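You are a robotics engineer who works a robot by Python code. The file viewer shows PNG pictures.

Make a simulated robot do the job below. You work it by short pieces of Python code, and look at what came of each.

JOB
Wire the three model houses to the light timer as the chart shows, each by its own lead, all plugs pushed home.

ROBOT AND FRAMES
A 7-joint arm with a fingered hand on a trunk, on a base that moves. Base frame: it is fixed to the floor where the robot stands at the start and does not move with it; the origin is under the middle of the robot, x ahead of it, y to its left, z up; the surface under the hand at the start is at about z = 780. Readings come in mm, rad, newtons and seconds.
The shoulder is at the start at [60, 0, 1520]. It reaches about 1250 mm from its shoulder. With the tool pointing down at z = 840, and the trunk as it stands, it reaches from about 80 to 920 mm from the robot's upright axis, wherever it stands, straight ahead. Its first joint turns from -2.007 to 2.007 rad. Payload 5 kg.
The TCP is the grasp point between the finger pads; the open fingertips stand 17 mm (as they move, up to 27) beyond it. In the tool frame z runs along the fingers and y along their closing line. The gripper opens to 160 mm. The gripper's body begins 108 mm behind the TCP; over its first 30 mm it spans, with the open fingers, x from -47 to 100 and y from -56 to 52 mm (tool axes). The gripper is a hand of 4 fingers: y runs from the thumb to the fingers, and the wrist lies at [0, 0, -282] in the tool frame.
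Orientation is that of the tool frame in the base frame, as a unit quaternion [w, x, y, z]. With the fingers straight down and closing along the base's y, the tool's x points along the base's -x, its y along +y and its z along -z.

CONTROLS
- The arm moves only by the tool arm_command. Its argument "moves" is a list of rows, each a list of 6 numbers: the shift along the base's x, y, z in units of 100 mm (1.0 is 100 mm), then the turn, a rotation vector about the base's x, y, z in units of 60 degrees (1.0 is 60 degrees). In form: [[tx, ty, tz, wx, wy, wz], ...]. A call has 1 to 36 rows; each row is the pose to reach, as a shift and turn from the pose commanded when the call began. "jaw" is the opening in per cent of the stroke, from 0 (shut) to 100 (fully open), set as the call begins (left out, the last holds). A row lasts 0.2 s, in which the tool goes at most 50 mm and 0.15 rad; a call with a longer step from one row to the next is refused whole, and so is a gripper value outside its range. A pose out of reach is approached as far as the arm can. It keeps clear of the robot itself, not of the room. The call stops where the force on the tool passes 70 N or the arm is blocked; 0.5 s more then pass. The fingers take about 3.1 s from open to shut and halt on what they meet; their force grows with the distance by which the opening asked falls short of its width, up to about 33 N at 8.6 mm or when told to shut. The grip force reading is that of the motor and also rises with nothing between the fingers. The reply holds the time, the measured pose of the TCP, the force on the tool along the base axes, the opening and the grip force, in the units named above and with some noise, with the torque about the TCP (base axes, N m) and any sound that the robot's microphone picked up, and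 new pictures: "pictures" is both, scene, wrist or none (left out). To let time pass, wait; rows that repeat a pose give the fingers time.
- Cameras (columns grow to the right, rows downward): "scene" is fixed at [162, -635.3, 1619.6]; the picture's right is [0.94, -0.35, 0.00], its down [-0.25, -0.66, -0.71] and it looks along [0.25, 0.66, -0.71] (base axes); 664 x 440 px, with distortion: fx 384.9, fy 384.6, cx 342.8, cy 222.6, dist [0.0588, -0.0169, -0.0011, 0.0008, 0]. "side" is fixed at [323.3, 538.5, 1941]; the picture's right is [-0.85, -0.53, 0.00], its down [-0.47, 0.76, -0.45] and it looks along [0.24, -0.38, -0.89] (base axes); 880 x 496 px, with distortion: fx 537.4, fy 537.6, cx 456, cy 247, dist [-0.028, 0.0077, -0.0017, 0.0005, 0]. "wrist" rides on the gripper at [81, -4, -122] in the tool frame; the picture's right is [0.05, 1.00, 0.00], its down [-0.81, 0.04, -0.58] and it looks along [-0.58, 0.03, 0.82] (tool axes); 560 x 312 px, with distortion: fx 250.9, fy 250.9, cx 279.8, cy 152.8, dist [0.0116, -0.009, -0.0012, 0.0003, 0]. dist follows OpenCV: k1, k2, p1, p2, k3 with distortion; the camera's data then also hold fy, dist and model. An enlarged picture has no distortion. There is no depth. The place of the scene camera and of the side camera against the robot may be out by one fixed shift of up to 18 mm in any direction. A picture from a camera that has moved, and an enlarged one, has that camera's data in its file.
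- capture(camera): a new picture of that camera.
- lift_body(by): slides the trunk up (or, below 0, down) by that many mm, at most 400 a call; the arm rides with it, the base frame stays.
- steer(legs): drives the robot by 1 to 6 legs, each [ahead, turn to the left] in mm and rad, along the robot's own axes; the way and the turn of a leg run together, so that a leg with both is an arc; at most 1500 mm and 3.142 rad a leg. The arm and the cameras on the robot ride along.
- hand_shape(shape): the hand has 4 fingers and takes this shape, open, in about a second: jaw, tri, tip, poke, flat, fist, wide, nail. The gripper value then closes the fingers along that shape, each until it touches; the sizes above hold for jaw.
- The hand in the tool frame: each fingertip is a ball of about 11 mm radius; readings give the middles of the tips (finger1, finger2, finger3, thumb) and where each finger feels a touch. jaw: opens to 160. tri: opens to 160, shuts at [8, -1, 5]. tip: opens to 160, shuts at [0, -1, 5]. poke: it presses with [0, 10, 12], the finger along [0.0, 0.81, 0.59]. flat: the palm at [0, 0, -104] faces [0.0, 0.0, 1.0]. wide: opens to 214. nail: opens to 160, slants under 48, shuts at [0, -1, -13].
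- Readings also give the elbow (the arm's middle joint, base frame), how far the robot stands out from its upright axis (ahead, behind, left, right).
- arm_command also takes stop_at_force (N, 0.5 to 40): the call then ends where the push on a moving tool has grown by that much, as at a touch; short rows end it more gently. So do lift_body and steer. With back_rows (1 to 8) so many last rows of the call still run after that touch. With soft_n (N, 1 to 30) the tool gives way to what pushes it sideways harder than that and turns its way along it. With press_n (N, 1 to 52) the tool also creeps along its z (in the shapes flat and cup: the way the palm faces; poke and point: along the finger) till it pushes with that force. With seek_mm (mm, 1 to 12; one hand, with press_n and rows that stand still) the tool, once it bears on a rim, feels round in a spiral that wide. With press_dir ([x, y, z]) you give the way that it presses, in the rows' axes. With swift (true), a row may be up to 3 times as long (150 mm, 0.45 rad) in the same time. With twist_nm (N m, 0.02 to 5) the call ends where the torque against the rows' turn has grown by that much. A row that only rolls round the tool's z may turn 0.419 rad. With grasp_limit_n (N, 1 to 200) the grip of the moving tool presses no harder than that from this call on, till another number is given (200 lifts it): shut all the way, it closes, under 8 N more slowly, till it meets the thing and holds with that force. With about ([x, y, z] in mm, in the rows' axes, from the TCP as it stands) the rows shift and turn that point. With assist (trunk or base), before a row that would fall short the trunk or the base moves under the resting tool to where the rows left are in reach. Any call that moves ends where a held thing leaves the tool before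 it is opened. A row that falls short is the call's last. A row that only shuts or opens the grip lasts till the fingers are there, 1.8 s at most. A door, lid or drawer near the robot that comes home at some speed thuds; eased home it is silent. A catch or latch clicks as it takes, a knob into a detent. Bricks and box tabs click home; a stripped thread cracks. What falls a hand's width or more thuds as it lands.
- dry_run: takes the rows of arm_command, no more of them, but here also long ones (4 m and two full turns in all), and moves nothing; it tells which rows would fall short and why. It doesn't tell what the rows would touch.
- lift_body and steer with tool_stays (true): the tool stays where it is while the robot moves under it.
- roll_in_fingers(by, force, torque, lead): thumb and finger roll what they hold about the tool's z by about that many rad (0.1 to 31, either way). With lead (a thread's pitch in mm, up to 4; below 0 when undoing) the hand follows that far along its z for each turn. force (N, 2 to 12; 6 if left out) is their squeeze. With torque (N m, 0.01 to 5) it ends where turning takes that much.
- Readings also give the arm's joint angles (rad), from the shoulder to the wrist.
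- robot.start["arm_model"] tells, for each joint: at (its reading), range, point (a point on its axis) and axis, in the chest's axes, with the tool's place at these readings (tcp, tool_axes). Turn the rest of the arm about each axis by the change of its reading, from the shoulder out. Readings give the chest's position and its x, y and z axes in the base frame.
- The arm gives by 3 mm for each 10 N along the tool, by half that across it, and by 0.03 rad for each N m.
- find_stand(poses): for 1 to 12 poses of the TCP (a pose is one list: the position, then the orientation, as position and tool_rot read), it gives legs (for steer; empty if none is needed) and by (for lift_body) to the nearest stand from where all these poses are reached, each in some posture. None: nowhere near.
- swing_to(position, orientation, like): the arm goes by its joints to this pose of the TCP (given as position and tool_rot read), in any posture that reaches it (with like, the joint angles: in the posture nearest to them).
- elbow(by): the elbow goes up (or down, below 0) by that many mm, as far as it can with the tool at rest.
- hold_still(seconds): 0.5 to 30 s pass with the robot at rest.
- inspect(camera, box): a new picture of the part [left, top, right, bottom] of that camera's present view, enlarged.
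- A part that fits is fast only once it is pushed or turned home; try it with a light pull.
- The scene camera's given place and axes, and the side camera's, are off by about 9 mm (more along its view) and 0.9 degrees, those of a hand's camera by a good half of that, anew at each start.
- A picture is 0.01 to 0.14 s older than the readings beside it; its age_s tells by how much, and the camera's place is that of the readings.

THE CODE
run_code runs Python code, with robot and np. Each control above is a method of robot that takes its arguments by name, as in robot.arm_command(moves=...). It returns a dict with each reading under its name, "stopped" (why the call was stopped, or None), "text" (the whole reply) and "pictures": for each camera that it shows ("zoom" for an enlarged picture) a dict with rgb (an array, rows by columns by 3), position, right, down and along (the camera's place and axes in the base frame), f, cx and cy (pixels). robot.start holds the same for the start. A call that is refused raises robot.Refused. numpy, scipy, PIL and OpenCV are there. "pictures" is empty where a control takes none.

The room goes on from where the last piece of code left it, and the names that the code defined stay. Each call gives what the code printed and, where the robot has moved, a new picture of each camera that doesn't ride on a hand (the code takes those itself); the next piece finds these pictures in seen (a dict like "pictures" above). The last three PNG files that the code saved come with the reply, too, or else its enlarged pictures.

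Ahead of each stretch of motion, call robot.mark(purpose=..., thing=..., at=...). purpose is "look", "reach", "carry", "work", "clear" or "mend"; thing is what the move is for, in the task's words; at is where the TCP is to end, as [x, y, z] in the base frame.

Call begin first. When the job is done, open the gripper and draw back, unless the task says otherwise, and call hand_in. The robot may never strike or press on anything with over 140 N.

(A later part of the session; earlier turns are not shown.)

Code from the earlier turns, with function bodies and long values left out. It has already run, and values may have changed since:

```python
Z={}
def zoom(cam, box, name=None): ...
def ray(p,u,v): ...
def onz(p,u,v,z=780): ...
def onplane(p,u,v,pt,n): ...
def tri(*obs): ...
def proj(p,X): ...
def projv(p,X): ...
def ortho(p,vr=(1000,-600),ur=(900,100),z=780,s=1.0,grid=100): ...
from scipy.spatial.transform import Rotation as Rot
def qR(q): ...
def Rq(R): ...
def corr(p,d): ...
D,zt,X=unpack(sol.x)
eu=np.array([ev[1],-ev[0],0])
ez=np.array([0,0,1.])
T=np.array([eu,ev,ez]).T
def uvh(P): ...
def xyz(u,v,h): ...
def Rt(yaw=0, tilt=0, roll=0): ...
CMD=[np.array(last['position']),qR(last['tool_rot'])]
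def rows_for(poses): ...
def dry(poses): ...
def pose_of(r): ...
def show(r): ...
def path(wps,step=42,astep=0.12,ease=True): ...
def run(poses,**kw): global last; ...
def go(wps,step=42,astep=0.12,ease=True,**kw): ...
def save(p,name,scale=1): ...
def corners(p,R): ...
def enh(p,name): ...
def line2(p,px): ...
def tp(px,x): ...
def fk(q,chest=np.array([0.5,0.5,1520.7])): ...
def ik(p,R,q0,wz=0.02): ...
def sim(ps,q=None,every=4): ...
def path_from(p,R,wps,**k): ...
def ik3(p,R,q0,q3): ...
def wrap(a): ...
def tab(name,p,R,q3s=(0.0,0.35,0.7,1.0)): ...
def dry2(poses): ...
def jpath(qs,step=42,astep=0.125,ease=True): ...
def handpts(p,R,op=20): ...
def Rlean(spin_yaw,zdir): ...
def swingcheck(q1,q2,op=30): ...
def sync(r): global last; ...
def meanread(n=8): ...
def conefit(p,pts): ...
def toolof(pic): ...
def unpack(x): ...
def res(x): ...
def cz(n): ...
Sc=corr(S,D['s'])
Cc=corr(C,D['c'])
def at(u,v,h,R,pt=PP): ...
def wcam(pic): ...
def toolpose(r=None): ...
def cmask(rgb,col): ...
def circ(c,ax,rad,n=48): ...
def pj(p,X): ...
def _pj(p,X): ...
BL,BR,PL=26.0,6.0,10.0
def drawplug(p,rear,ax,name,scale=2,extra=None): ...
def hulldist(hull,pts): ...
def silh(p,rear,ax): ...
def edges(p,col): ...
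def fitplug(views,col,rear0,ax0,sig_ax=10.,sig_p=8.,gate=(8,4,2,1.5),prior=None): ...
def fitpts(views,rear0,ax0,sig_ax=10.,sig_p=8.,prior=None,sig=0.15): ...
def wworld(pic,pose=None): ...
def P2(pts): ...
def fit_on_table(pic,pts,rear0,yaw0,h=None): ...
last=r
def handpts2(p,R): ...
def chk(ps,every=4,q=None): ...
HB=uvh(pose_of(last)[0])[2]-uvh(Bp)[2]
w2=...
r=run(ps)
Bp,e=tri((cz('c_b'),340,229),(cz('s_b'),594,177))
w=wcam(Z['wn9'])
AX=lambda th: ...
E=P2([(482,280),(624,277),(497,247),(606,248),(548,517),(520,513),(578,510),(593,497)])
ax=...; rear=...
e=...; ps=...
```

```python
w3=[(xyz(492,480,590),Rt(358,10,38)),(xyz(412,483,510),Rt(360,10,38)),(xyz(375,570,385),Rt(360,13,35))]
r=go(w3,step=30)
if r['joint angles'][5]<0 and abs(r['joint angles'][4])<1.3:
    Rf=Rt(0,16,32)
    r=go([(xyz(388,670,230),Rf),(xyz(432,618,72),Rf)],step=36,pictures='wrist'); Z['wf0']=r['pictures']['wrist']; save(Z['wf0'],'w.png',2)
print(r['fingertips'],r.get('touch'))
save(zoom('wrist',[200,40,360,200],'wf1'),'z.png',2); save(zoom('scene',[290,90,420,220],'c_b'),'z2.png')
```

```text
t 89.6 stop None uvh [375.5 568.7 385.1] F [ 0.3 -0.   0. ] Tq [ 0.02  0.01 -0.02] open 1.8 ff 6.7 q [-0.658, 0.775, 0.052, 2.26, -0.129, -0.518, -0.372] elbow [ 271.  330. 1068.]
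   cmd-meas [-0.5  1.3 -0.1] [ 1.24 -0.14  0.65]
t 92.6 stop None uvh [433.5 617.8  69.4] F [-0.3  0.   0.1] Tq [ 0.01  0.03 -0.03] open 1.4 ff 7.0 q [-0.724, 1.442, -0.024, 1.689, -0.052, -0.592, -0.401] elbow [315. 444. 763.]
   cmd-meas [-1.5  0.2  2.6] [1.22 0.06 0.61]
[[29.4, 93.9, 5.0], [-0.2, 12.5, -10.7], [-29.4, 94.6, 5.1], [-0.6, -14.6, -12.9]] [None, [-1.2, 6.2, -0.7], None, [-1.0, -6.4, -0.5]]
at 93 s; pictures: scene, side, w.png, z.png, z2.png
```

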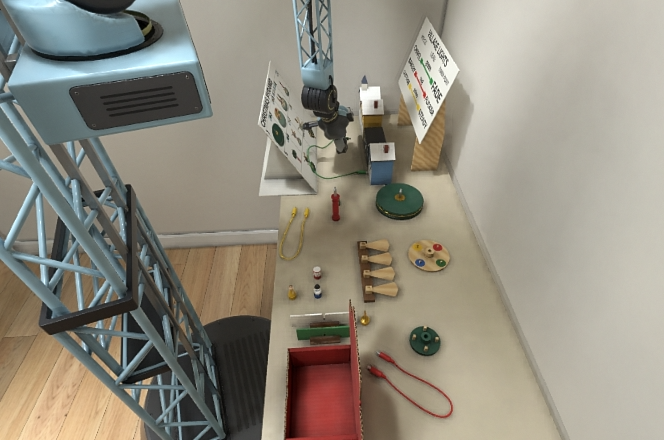

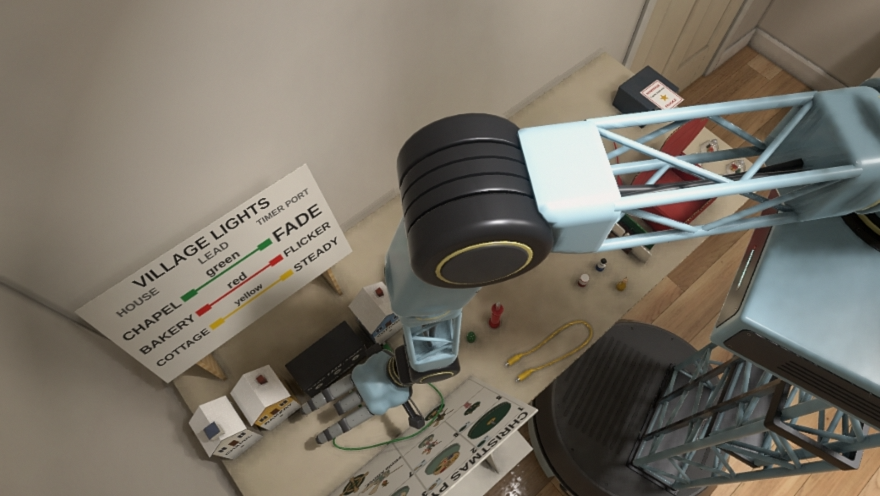

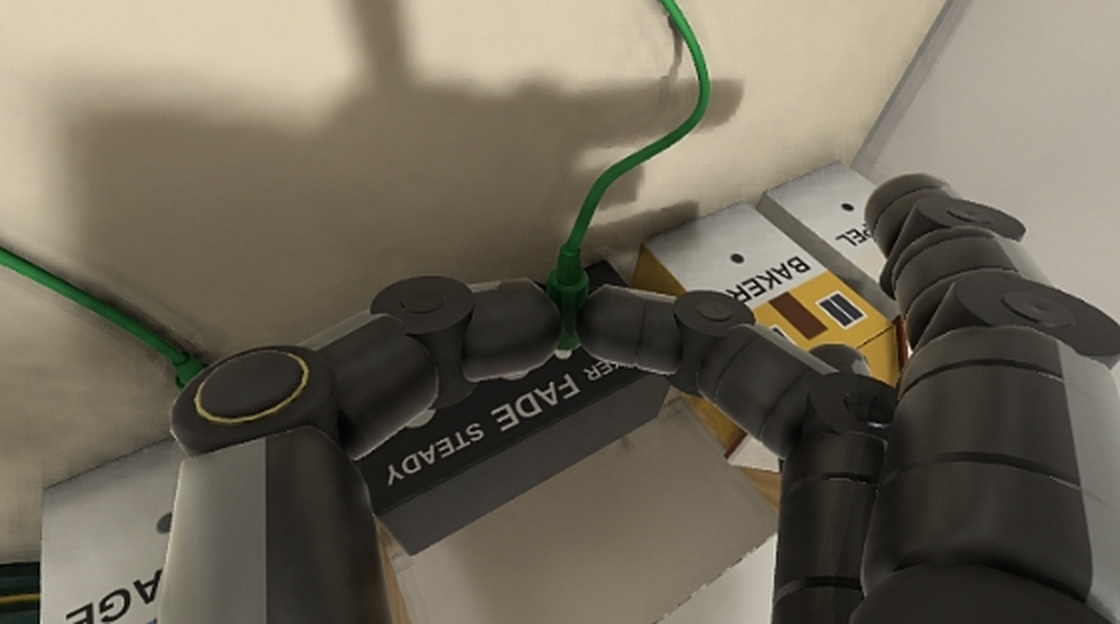

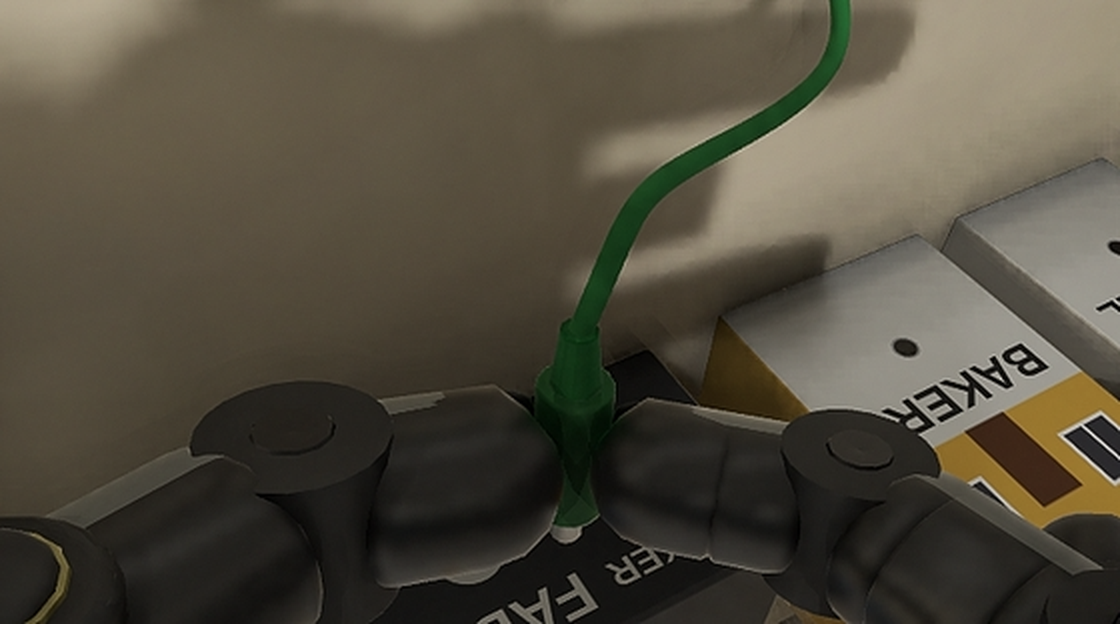

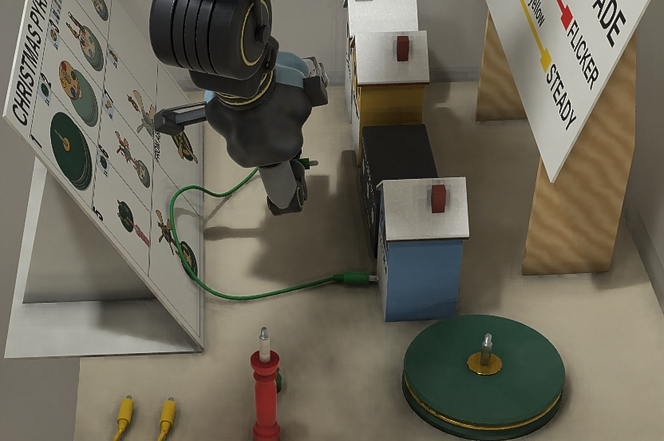

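```python
a=zoom('side',[500,355,530,390],'s_y6'); save(a,'a.png')
b=zoom('wrist',[245,115,325,195],'wf2'); save(b,'b.png',2)
c=zoom('scene',[325,120,375,160],'c_pin'); save(c,'c.png')
POSE_f=toolpose()
zoom('wrist',[350,75,450,145],'wf3')
```

```text
at 93 s; pictures: a.png, b.png, c.png
```

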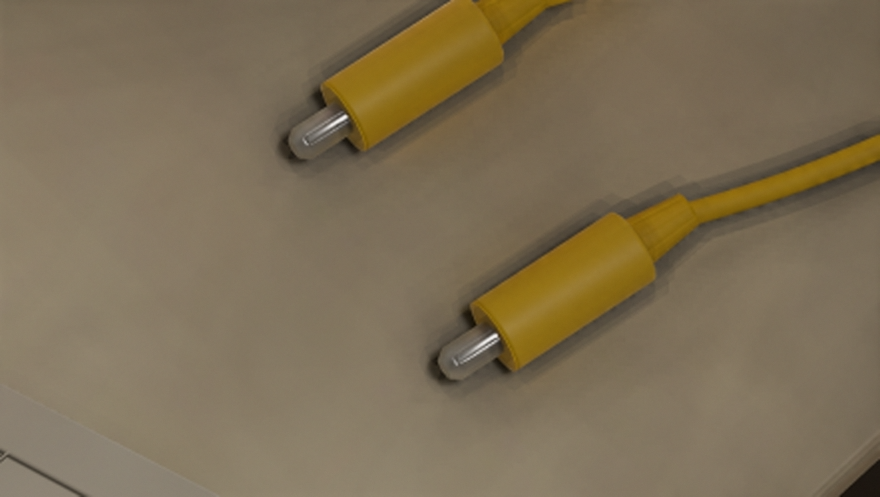

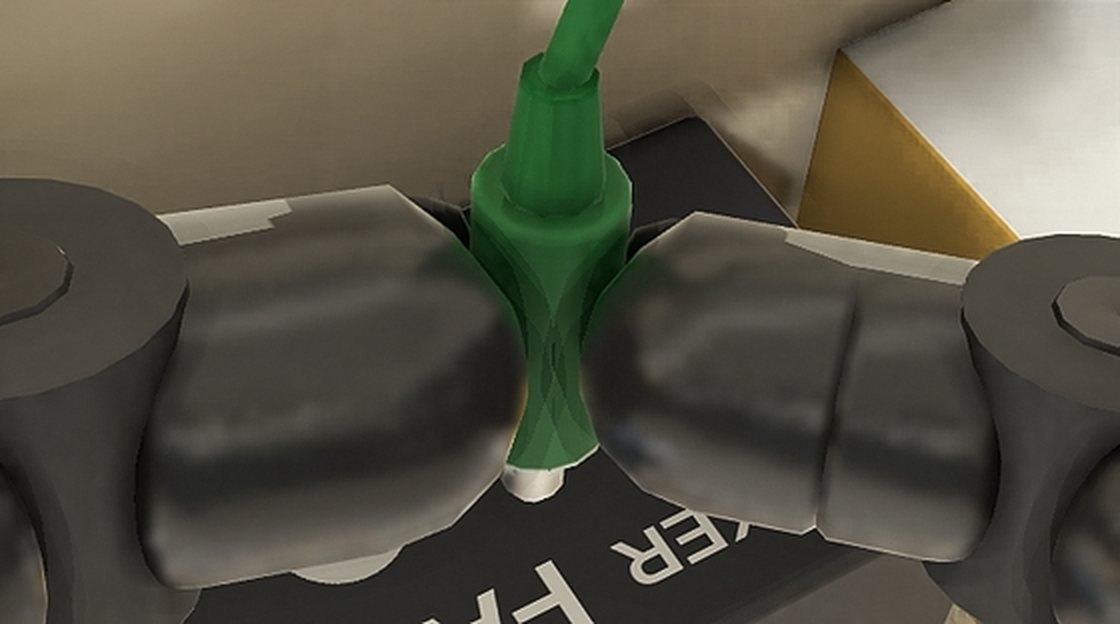

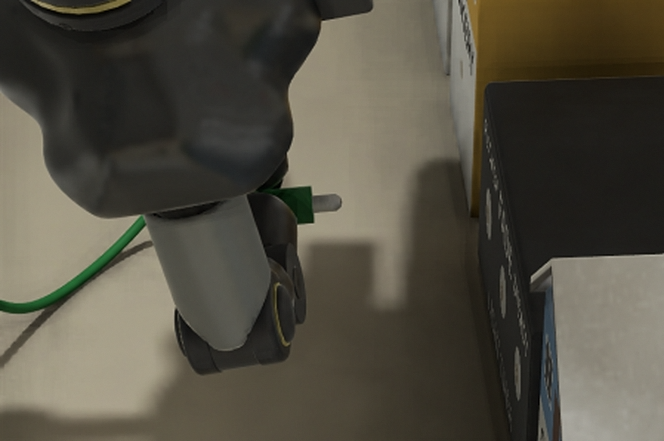

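```python
a=cz('s_y6'); zz=zt+7
ft_,fb_,rt_,rb_,tip_,p1,p2,re_=[onz(a,*px,zz) for px in [(472,303),(517,372),(614,212),(657,277),(440,368),(455,340),(476,371),(693,211)]]
print('dia',np.linalg.norm(ft_-fb_),np.linalg.norm(rt_-rb_),'len',np.linalg.norm((ft_+fb_-rt_-rb_)/2),'pin',np.linalg.norm((ft_+fb_)/2-tip_),np.linalg.norm(p1-p2),'relief',np.linalg.norm((rt_+rb_)/2-re_))
W0=wworld(Z['wf0'],POSE_f); W1=wworld(Z['wf1'],POSE_f); W2=wworld(Z['wf2'],POSE_f); cp=cz('c_pin'); sb=cz('s_b'); s2=cz('s_st2')
print('bakery',[ (uvh(t[0]),t[1]) for t in [tri((W1,905/2,348/2),(sb,102,480),(s2,193,291))]])
print('chapel',[ (uvh(t[0]),t[1]) for t in [tri((W0,848/2,207/2),(s2,94,370))]])
print('cottage',[ (uvh(t[0]),t[1]) for t in [tri((W0,167/2,523/2),(sb,519,153))]])
for n,a_,b_ in (('flicker',(489,213),(246,366)),('fade',(503,290),(317,311)),('steady',(518,374),(386,257))):
    t=tri((cp,*a_),(sb,*b_)); print(n,uvh(t[0]),t[1], proj(W2,t[0])*2,proj(W0,t[0])*2)
print('timer far foot',uvh(tri((W2,695/2,117/2),(sb,217,410))[0]),'bakery near foot',uvh(tri((W2,839/2,49/2),(sb,179,439),(cp,471,217))[0]))
t=tri((W2,534/2,478/2),(cp,335,203)); print('pin',uvh(t[0]),t[1],POSE_f[1].T@(t[0]-POSE_f[0]))
```

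```text
dia 12.089472516543893 11.500954770452541 len 26.217883883903205 pin 9.610610436615854 5.487965209327428 relief 10.39220220492883
bakery [(array([513.85, 754.41,  33.64]), [1.5651286061976282, 0.8832249384084432, 0.8957060828359145])]
chapel [(array([514.61, 846.38,  33.22]), [1.1718302846685547, 1.1718302846684248])]
cottage [(array([509.38, 476.66,  36.95]), [0.2793253510794418, 0.2793253510794949])]
flicker [512.14 662.7   31.77] [1.0478450779411226, 1.047845077941239] [669.84 335.33] [598.21 316.1 ]
fade [511.36 616.02  32.86] [0.7878637887477323, 0.7878637887476787] [342.33 490.76] [514.17 355.97]
steady [510.98 569.42  32.69] [0.7728155651676585, 0.7728155651677938] [-40.5  663.43] [415.86 400.28]
timer far foot [514.78 689.5   -0.84] bakery near foot [513.76 714.28  -2.49]
pin [455.04 615.35  71.08] [1.2129711002676324, 1.2129711002677335] [-21.88  -1.19   3.62]
at 93 s; pictures: none, as the robot has not moved
```

```python
save(zoom('side',[290,330,470,470],'s_h'),'a.png'); save(zoom('scene',[295,80,395,170],'c_h3'),'b.png')
# the hand at the earlier look over the green lead: overlay a tool-frame grid on the -x side
pN,RN,_=fk([0.644,1.4,0.14,1.527,0.099,0.267,2.749],np.array([-0.6,-0.3,1519.5]))
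s=cz('s_n1'); c=cz('c_n1')
for px in [(381,101),(403,117),(384,168),(352,160),(358,112),(366,172)]:
    print(px,[(RN.T@(onplane(s,*px,pN+RN@np.array([x,0,0]),RN[:,0])-pN)).round(0) for x in (-40,-48)])
```

```text
(381, 101) [array([ -40.,  -14., -148.]), array([ -48.,   -9., -156.])]
(403, 117) [array([ -40.,    2., -150.]), array([ -48.,    7., -158.])]
(384, 168) [array([ -40.,    0., -115.]), array([ -48.,    5., -123.])]
(352, 160) [array([ -40.,  -20., -104.]), array([ -48.,  -15., -112.])]
(358, 112) [array([ -40.,  -25., -132.]), array([ -48.,  -20., -140.])]
(366, 172) [array([ -40.,  -10., -104.]), array([ -48.,   -4., -112.])]
at 93 s; pictures: a.png, b.png
```

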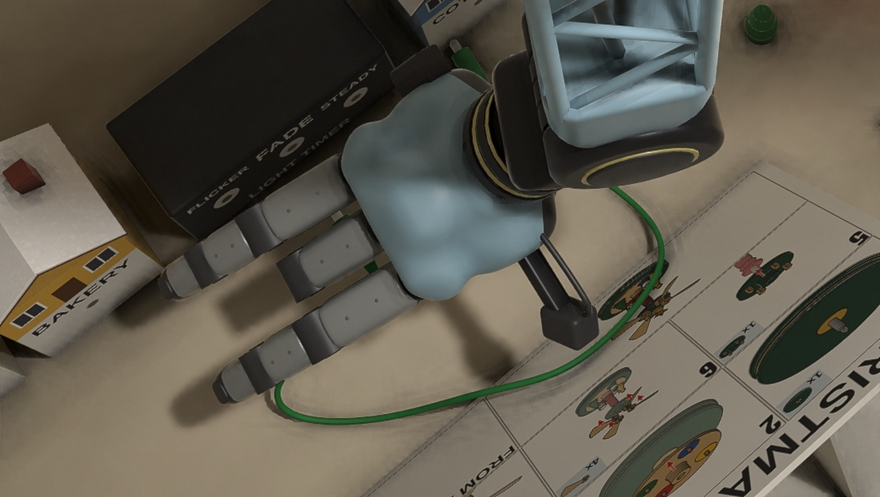

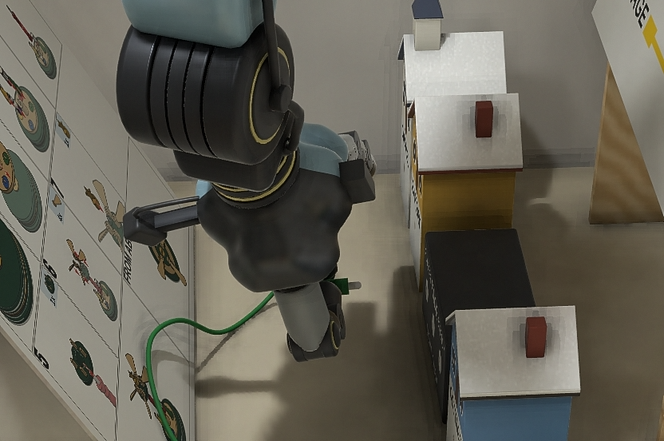

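```python
SOCK={'cottage':(509.4,476.5,33),'steady':(511.0,569.4,33),'fade':(511.5,616.0,33),'flicker':(512.1,662.7,33),'bakery':(513.5,754.4,33),'chapel':(514.6,846,33)}
TIP=np.array([-24.6,-1.2,4.1])
def errs():
    p,R=toolpose(); return CMD[0]-p, CMD[1]@R.T
def aim(u,v,h,R,pt,use=True):
    dp,dR=errs() if use else (0,np.eye(3))
    return at(u,v,h,R,pt)+dp, dR@R
Rf=Rt(-0.8,10,38)
su,sv,sh=SOCK['fade']
robot.mark(purpose='carry',thing='green lead',at=list(map(float,at(su-6,sv,sh,Rf,TIP))))
r=go([aim(su-25,sv,sh+8,Rf,TIP),aim(su-6,sv,sh,Rf,TIP)],step=20); print(r['fingertips'],r.get('touch'))
p,R=toolpose(); print('tip',uvh(p+R@TIP))
save(zoom('wrist',[245,115,325,195],'wf4'),'a.png',2); save(zoom('scene',[345,130,385,165],'c_pin2'),'b.png'); save(zoom('side',[310,340,380,400],'s_pin2'),'c.png')
```

```text
t 93.9 stop None uvh [479.5 619.9  33.7] F [-0.1  0.3 -0.2] Tq [-0.02 -0.05 -0.01] open 1.8 ff 6.7 q [-0.478, 1.548, 0.087, 1.543, -0.429, -0.597, -0.307] elbow [409. 372. 712.]
   cmd-meas [ 0.  -2.3  2.5] [ 1.16 -0.22  0.55]
[[29.4, 93.9, 5.0], [-0.2, 12.5, -10.7], [-29.4, 94.6, 5.1], [-0.6, -14.6, -12.9]] [None, [2.9, 6.8, -0.9], None, [2.6, -5.4, -1.6]]
tip [504.41 617.21  33.04]
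at 94 s; pictures: scene, side, a.png, b.png, c.png
```

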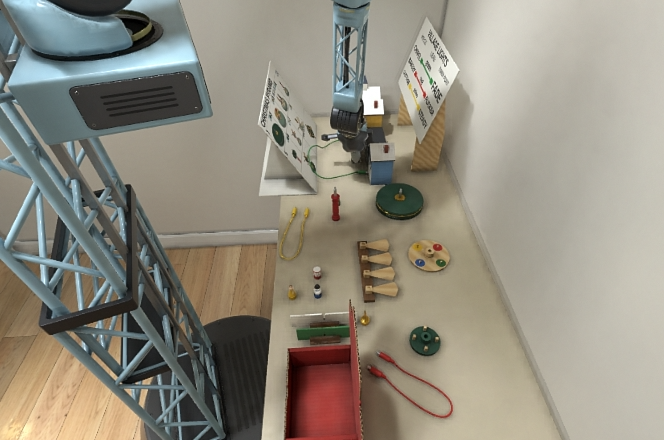

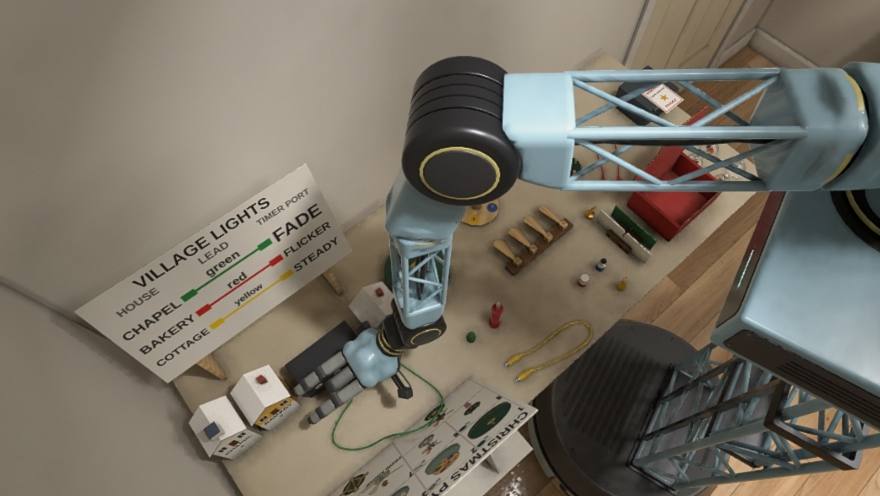

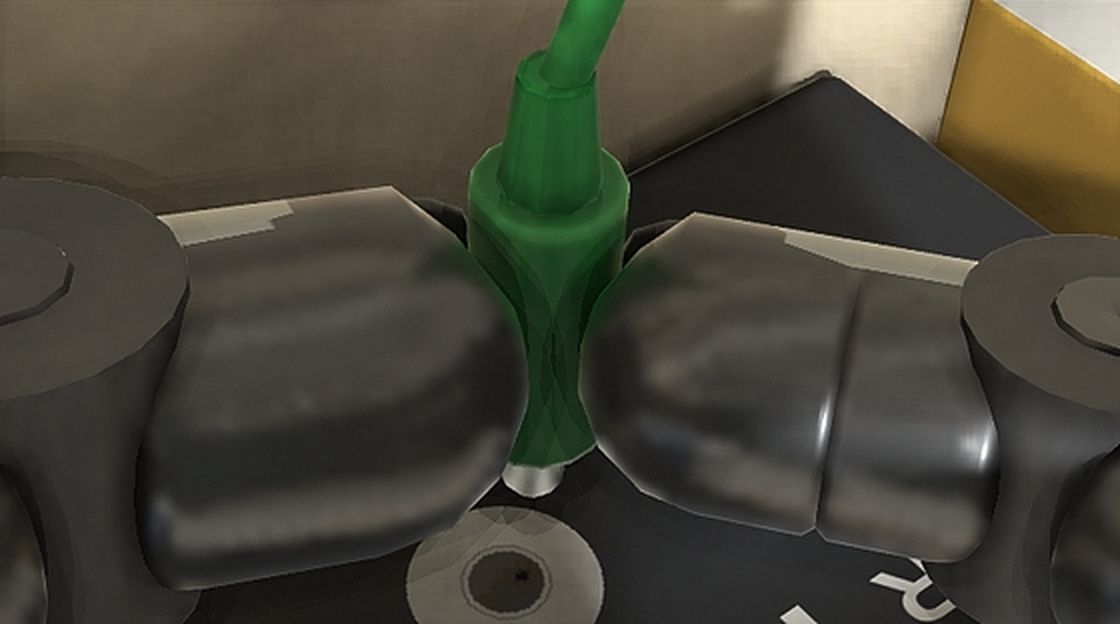

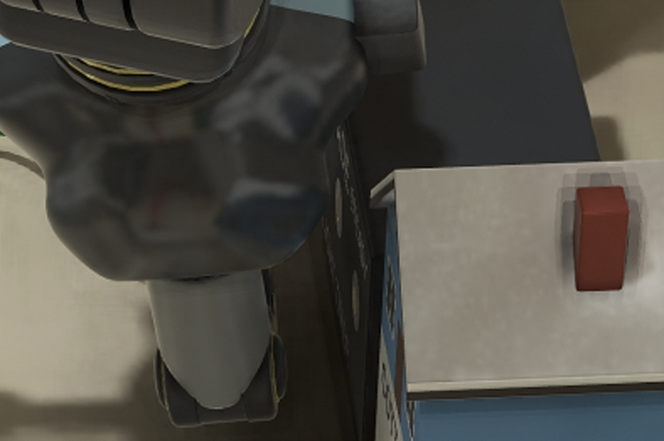

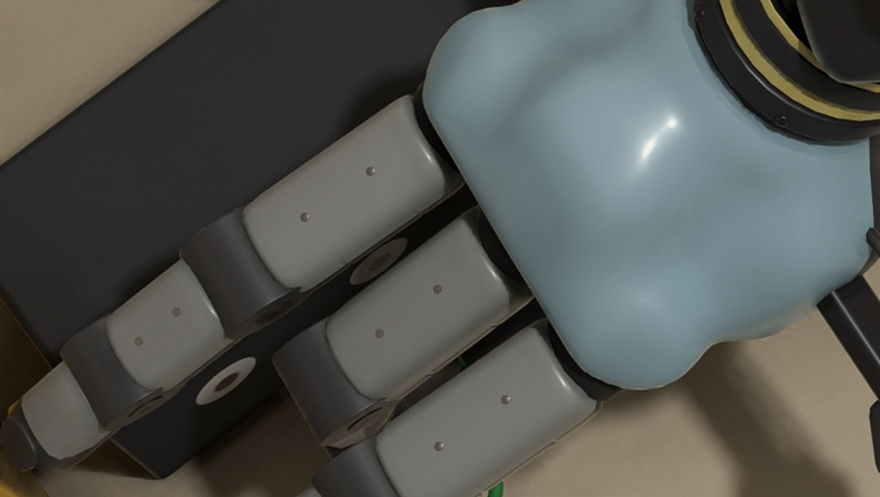

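```python
PINR=2.75
def align(pic,hole_px,pin_px,uface,pin_depth_pt,pose=None):
    pose=pose or toolpose(); W=wworld(pic,pose); p,R=pose
    hole=onplane(W,*P2(hole_px),xyz(uface,0,0),eu)
    o,d=ray(W,*P2(pin_px)); X=p+R@pin_depth_pt; pin=o+d*((X-o)@d)
    print('hole',uvh(hole).round(1),'pin ball',uvh(pin).round(1),'tool',(R.T@(pin-p)).round(1),'delta',(T.T@(hole-pin)).round(1))
    return hole,pin
hole,pin=align(Z['wf4'],(505,581),(531,468),511.5,np.array([-21.9,-1.2,3.6]))
w=wcam(Z['wf4'])
E=P2([(469,190),(630,188),(485,155),(612,155),(537,468),(512,463),(568,462),(596,447),(468,230),(627,235)])
pinpx=P2((531,468))
def pr(r,a): return np.r_[(r[2]+a[2]*(-r[0]/a[0])+1.0)/0.7,(pj(w,r+a*(BL+PL-PINR-0.3))-pinpx)/1.5]
rear,ax,e=fitpts([(w,E)],np.array([0,-0.3,-1.])-11*AX(10),AX(10),sig_ax=15,prior=pr)
print(rear,ax,np.degrees(np.arcsin(ax[2])),np.degrees(np.arcsin(ax[1])),e,'pin ball',rear+ax*(BL+PL-PINR-0.3)); drawplug(w,rear,ax,'z.png')
p,R=toolpose(); print('axis',T.T@R@ax,uvh(p+R@(rear+ax*(BL+PL-PINR-0.3))))
```

```text
hole [511.5 613.8  35.6] pin ball [501.5 617.9  33.4] tool [-21.7  -0.5   3.8] delta [10.  -4.2  2.3]
[ 9.26 -0.62 -1.47] [-0.97  0.01  0.23] 13.307074651141617 0.682981581136334 [0.5 0.9 0.4 0.  0.3 0.9 0.7 0.7 0.3 0.5 0.2 0.  0.2 0.2 0.1 2.5 0.6 2.5] pin ball [-22.8   -0.23   6.12]
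axis [ 1.    0.03 -0.04] [503.01 619.4   31.84]
at 94 s; pictures: z.png
```

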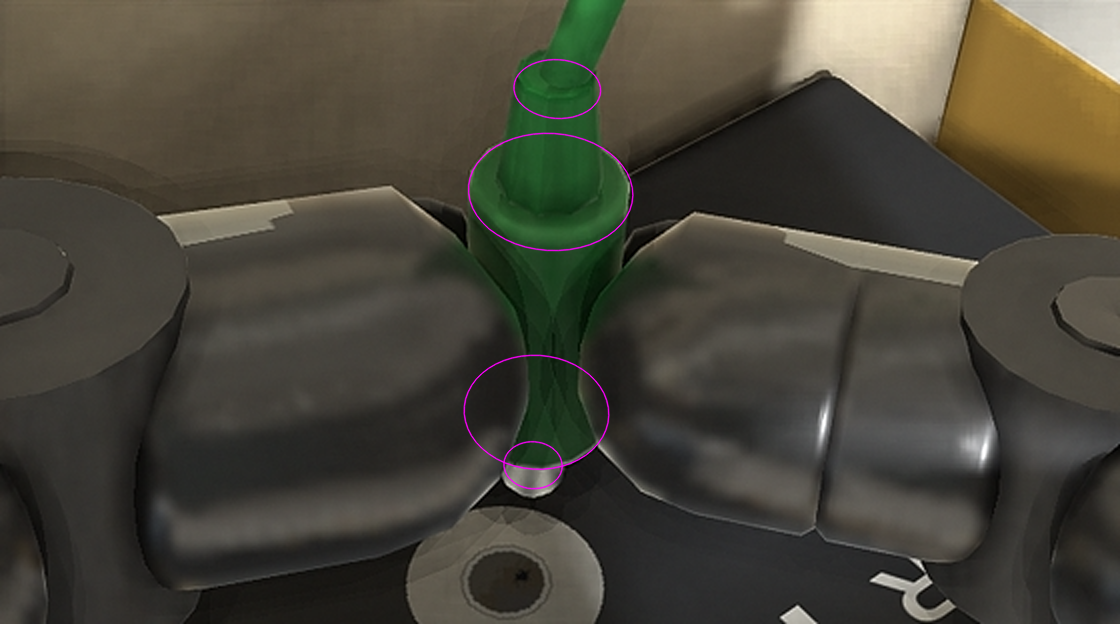

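```python
def rel(*ds,**kw):
    p0,R0_=CMD; return go([(p0+T@np.array(d,float),R0_) for d in ds],**kw)
yv=np.array([0,0.79,0.62]); pv=np.array([0,-0.62,0.79]); c=-1.9*yv+3.0*pv
robot.mark(purpose='work',thing='green lead plug into FADE',at=list(map(float,CMD[0]+T@(c+[17,0,0]))))
r=rel(c+[2,0,0],c+[14,-0.2,0],step=1.6,ease=False,stop_at_force=2.5); print(r['fingertips'],r.get('touch'),[l for l in r['text'].split('\n') if 'sound' in l or 'heard' in l])
p,R=toolpose(); print('tip',uvh(p+R@TIP))
save(zoom('wrist',[245,115,325,195],'wf5'),'a.png',2)
```

```text
t 96.3 stop stopped in row 9: the force on the tool changed by as much as was asked; the commanded pose now lies on the row's line, as far along as the tool got uvh [488.4 614.9  35.4] F [-0.8  1.1  2.4] Tq [-0.03 -0.05  0.05] open 1.9 ff 12.2 q [-0.461, 1.545, 0.087, 1.539, -0.45, -0.592, -0.302] elbow [418. 366. 709.]
   cmd-meas [0. 0. 0.] [0. 0. 0.]
[[30.0, 95.2, 4.9], [-0.2, 12.5, -10.7], [-30.1, 95.2, 4.7], [0.4, -14.3, -13.9]] [None, [1.3, 6.4, -1.2], None, [7.0, -5.3, -2.7]] []
tip [513.9  612.75  35.12]
at 96 s; pictures: scene, side, a.png
```

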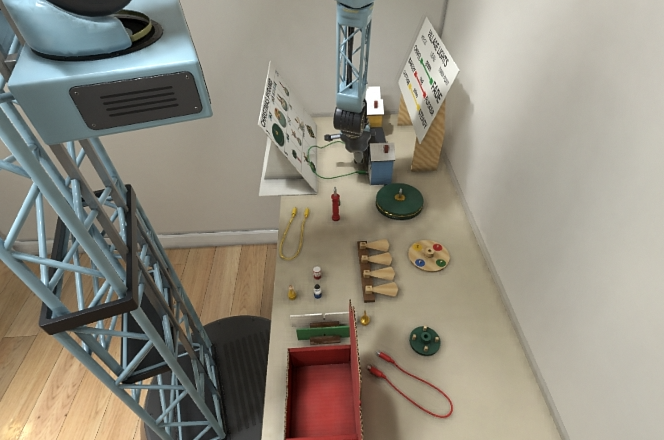

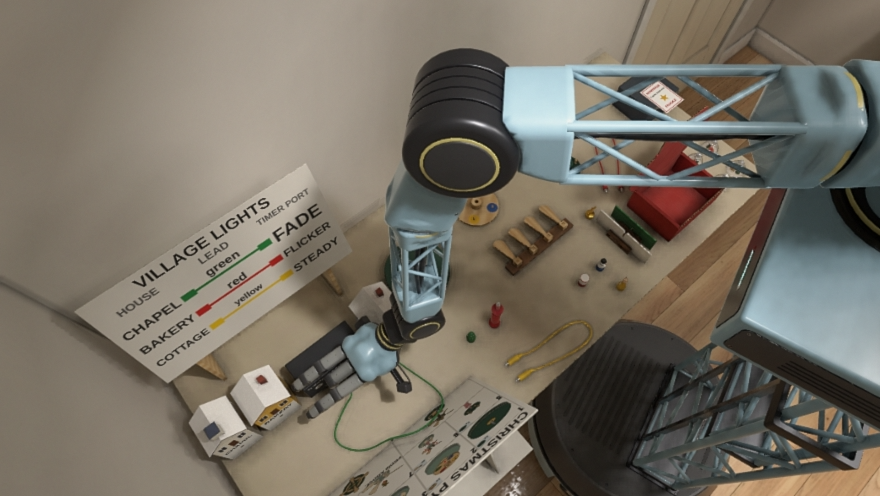

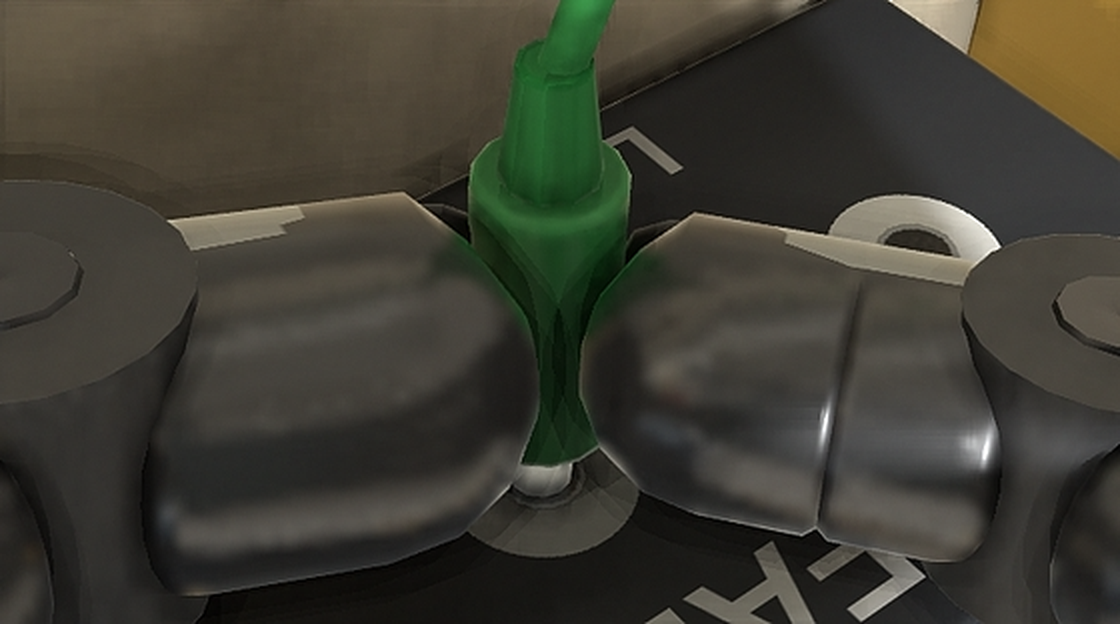

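```python
c=0.7*yv+0.3*pv
r=rel(c+[1.5,0,0],c+[9,-0.1,0],step=1.5,ease=False,stop_at_force=6); print(r['text'])
p,R=toolpose(); print('tip',uvh(p+R@TIP))
save(zoom('wrist',[245,115,325,195],'wf6'),'a.png',2)
```

```text
t 97.9 stop None uvh [494.3 615.3  37.7] F [-5.6  1.3  0.1] Tq [-0.   -0.05 -0.08] open 1.2 ff 14.9 q [-0.452, 1.545, 0.091, 1.529, -0.464, -0.579, -0.297] elbow [419. 363. 710.]
   cmd-meas [ 3.1 -0.2 -1.6] [ 0.03  0.07 -0.21]
time: 97.9
position: [654.8, 440.7, 816.1]
tool_rot: [0.131, 0.174, 0.926, 0.308]
wrist_force: [-5.0, 2.9, 0.1]
torque: [-0.02, -0.05, -0.08]
opening: 1.2
finger_force: 14.9
shape: nail
fingertips: [[30.0, 95.2, 4.9], [-0.2, 12.5, -10.7], [-29.5, 94.0, 5.1], [0.5, -12.9, -13.7]]
touch: [-, [2.8, 6.6, -1.1], -, [6.4, -5.6, -0.9]]
joint angles: [-0.452, 1.545, 0.091, 1.529, -0.464, -0.579, -0.297]
elbow: [508.0, 221.6, 1487.9]
joints allow a turn about the tool's z of: [2.793, -1.92]
trunk travel left (down, up): [-874.0, 116.0]
robot x, y, heading: [3.4, -1.6, -0.001]
stands out: [723.0, 310.0, 543.0, 350.0]
chest position: [-0.5, 0.1, 1518.8]
chest axes: [[1.0, 0.0001, 0.0001], [-0.0001, 1.0, -0.0003], [-0.0001, 0.0003, 1.0]]
tip [519.42 613.44  36.57]
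at 98 s; pictures: scene, side, a.png
```

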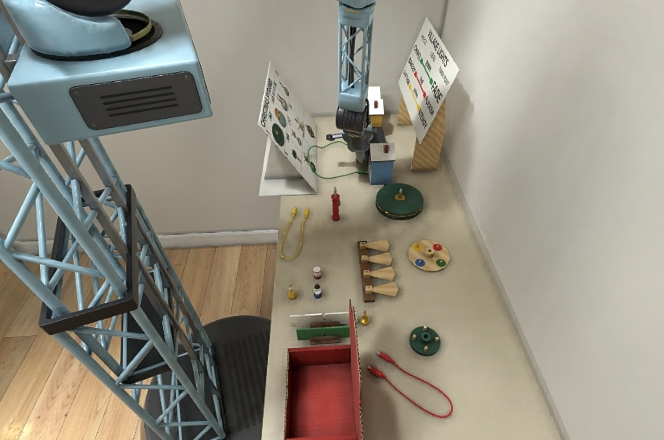

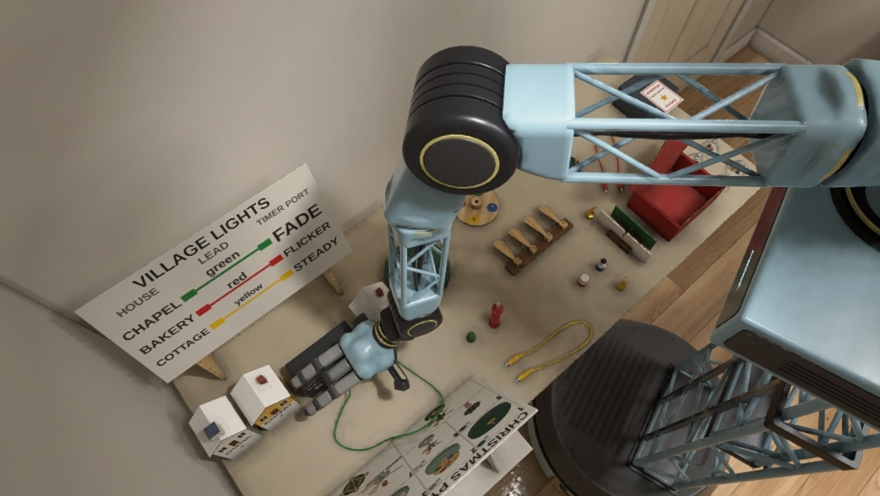

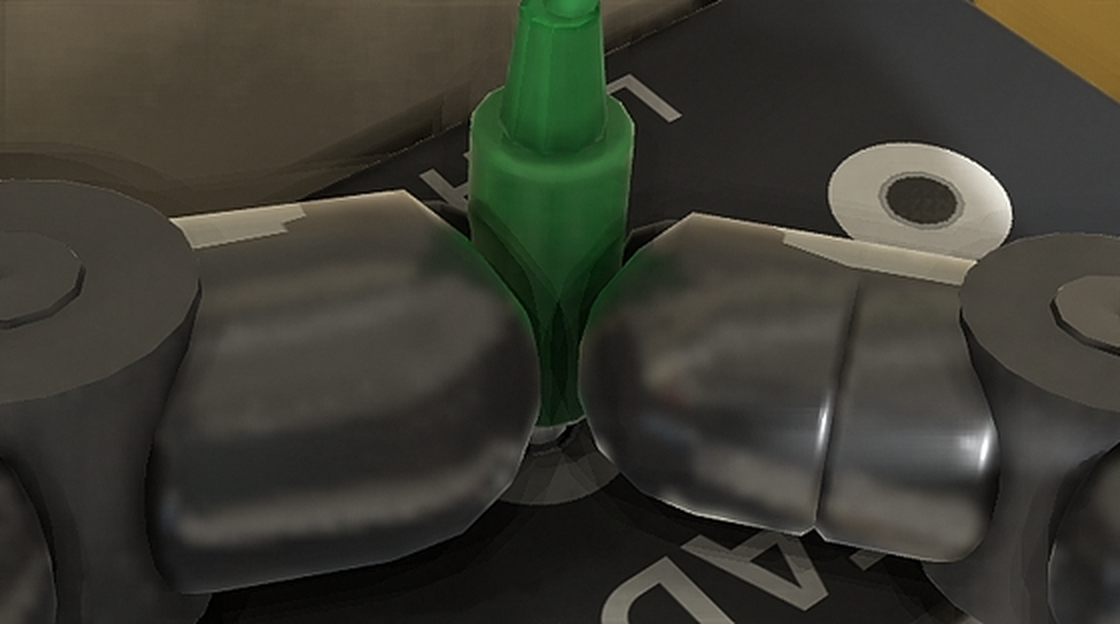

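```python
b=zoom('wrist',[240,95,340,190],'wf7'); save(b,'a.png',2)
w=wcam(Z['wf6']); p,R=toolpose(); W=wworld(Z['wf6'])
E=P2([(470,125),(635,128),(485,97),(620,99),(545,426),(580,420),(470,230),(625,235)])
def pr(r,a): return np.r_[(r[2]+a[2]*((4.5-r[0])/a[0])+1.0)/0.7]
rear,ax,e=fitpts([(w,E)],np.array([0,-0.3,-1.])-15*AX(8),AX(8),sig_ax=15,prior=pr)
print(rear,ax,np.degrees(np.arcsin(ax[2])),np.degrees(np.arcsin(ax[1])),e); drawplug(w,rear,ax,'z.png')
print('axis',T.T@R@ax,'front',uvh(p+R@(rear+ax*BL)),'tip',uvh(p+R@(rear+ax*(BL+PL))))
for uf in (511.5,513,515):
    print(uf,'flicker',uvh(onplane(W,*P2((922,200)),xyz(uf+.6,0,0),eu)),'dia',np.linalg.norm(onplane(W,*P2((829,192)),xyz(uf+.6,0,0),eu)-onplane(W,*P2((1013,215)),xyz(uf+.6,0,0),eu)))
s=cz('s_pin2'); print('ring by side',np.linalg.norm(onplane(s,198,402,xyz(512,0,0),eu)-onplane(s,255,360,xyz(512,0,0),eu)), 'hole',uvh(onplane(s,226,381,xyz(512.1,0,0),eu)),uvh(onplane(s,378,262,xyz(511.5,0,0),eu)))
save(zoom('side',[330,345,375,390],'s_pin3'),'c.png')
```

```text
[14.93 -0.78 -2.84] [-0.97  0.03  0.22] 12.827752646885621 1.5420148355838692 [0.7 0.8 0.1 0.3 0.2 0.3 0.9 1.8 0.  0.1 0.  0.3 0.2 0.8]
axis [ 1.    0.04 -0.02] front [505.26 615.28  36.25] tip [515.25 615.69  36.01]
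511.5 flicker [512.1  661.57  35.72] dia 17.175329761402853
513 flicker [513.6  662.99  34.74] dia 17.384632078084362
515 flicker [515.6  664.88  33.42] dia 17.66370183365974
ring by side 16.83119638381356 hole [512.1  662.58  34.17] [511.5  616.22  34.68]
at 98 s; pictures: a.png, z.png, c.png
```

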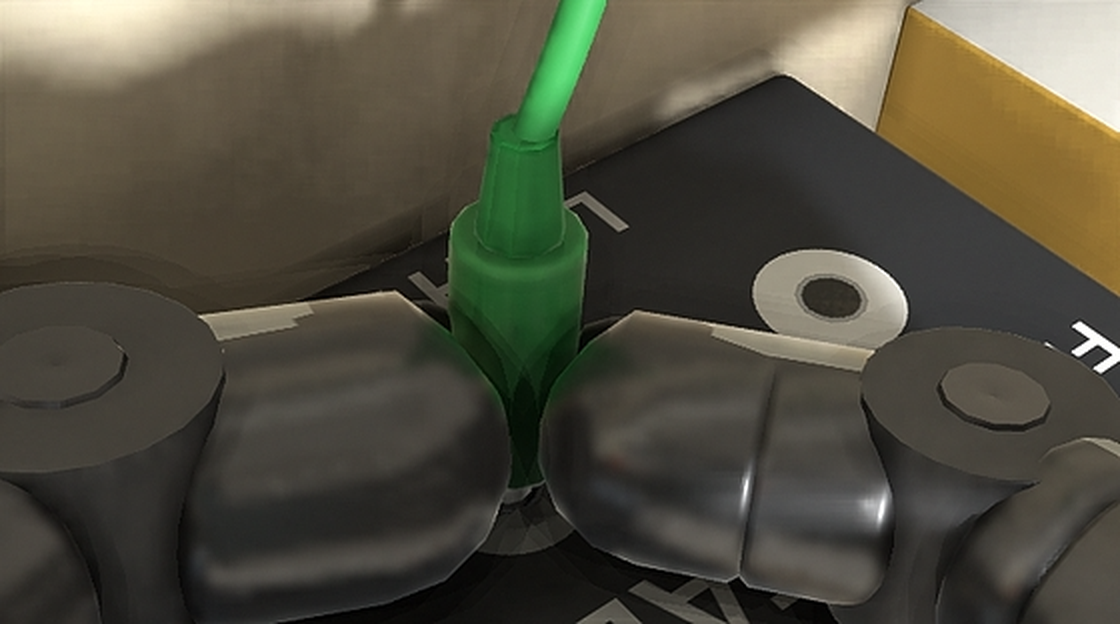

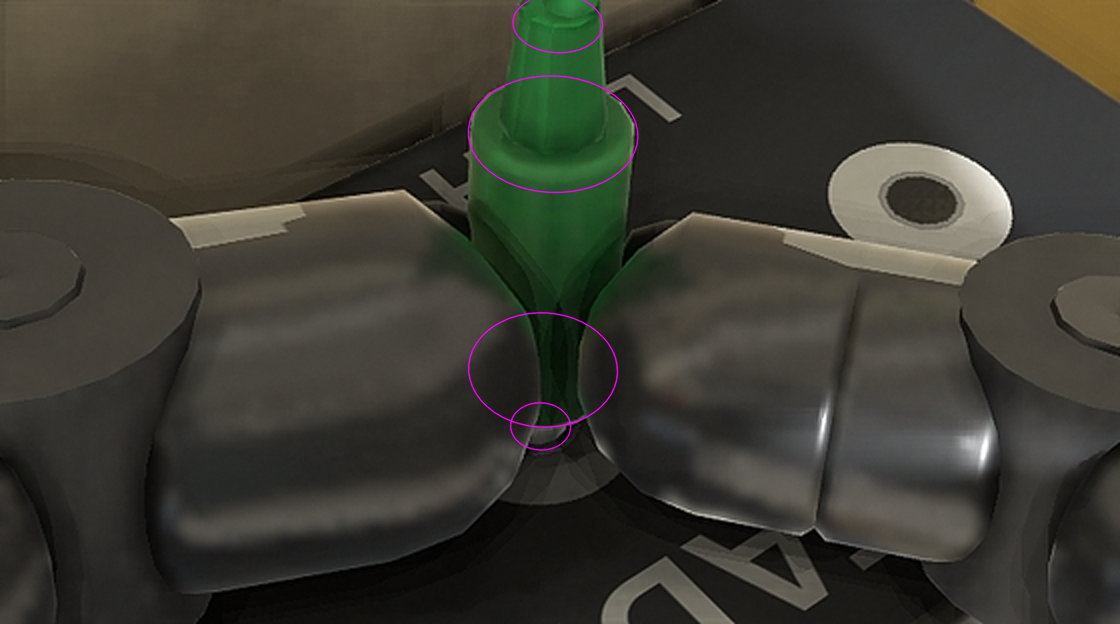

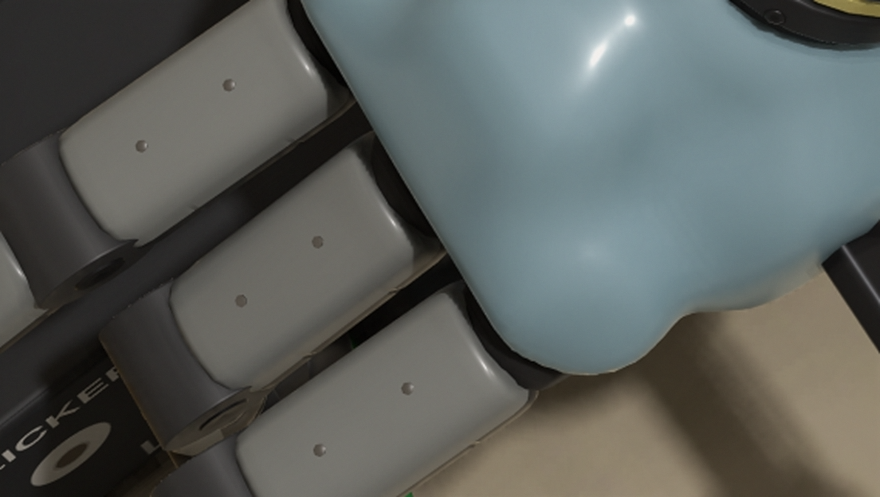

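```python
p,R=toolpose(); tipw=p+R@(rear+ax*(BL+PL-2))
dR=Rot.from_rotvec(np.radians(-2.5)*ez).as_matrix()
p0=CMD[0]-1.5*eu; pn=tipw+dR@(p0-tipw); Rn=dR@CMD[1]
r=run([(pn,Rn)]*3,jaw=0,grasp_limit_n=200); print(r['fingertips'],r.get('touch'))
save(zoom('wrist',[245,105,325,185],'wf8'),'a.png',2)
r=rel([6.5,-0.1,0],step=1.5,ease=False,stop_at_force=12); print(r['text'])
save(zoom('wrist',[245,105,325,185],'wf9'),'b.png',2)
```

```text
t 99.0 stop None uvh [496.  614.1  36.6] F [-1.7  1.1  0.8] Tq [0.   0.   0.02] open 0.0 ff 32.5 q [-0.473, 1.543, 0.08, 1.538, -0.4, -0.595, -0.302] elbow [413. 367. 712.]
   cmd-meas [-0.2  1.8 -0.5] [-0.02  0.27 -0.3 ]
[[30.3, 94.3, 3.3], [0.2, 11.3, -11.2], [-30.2, 94.5, 4.1], [0.5, -12.9, -13.7]] [None, [4.3, 5.9, -0.7], None, [6.9, -6.2, -2.2]]
t 100.8 stop stopped in row 5: the force on the tool changed by as much as was asked; the commanded pose now lies on the row's line, as far along as the tool got uvh [497.1 616.5  36.5] F [-3.7  1.4  1.9] Tq [-0.02 -0.03  0.01] open 0.0 ff 33.2 q [-0.473, 1.545, 0.082, 1.534, -0.401, -0.593, -0.302] elbow [413. 369. 710.]
   cmd-meas [0. 0. 0.] [0. 0. 0.]
time: 100.8
position: [657.8, 441.0, 814.9]
tool_rot: [0.139, 0.193, 0.922, 0.306]
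wrist_force: [-3.1, 2.4, 1.9]
torque: [-0.03, -0.02, 0.01]
opening: 0.0
finger_force: 33.2
shape: nail
fingertips: [[30.1, 93.4, 4.9], [0.2, 11.3, -11.2], [-29.9, 93.8, 4.7], [0.5, -12.9, -13.7]]
touch: [-, [3.8, 6.6, -1.1], -, [6.1, -6.4, -1.9]]
joint angles: [-0.473, 1.545, 0.082, 1.534, -0.401, -0.593, -0.302]
elbow: [504.3, 230.0, 1488.7]
joints allow a turn about the tool's z of: [2.793, -1.92]
trunk travel left (down, up): [-874.0, 116.0]
robot x, y, heading: [3.5, -1.6, -0.001]
stands out: [726.0, 310.0, 544.0, 350.0]
chest position: [-0.6, 0.1, 1518.8]
chest axes: [[1.0, -0.0006, 0.0002], [0.0006, 1.0, -0.0003], [-0.0002, 0.0003, 1.0]]
stopped in row 5: the force on the tool changed by as much as was asked; the commanded pose now lies on the row's line, as far along as the tool got
at 101 s; pictures: scene, side, a.png, b.png
```

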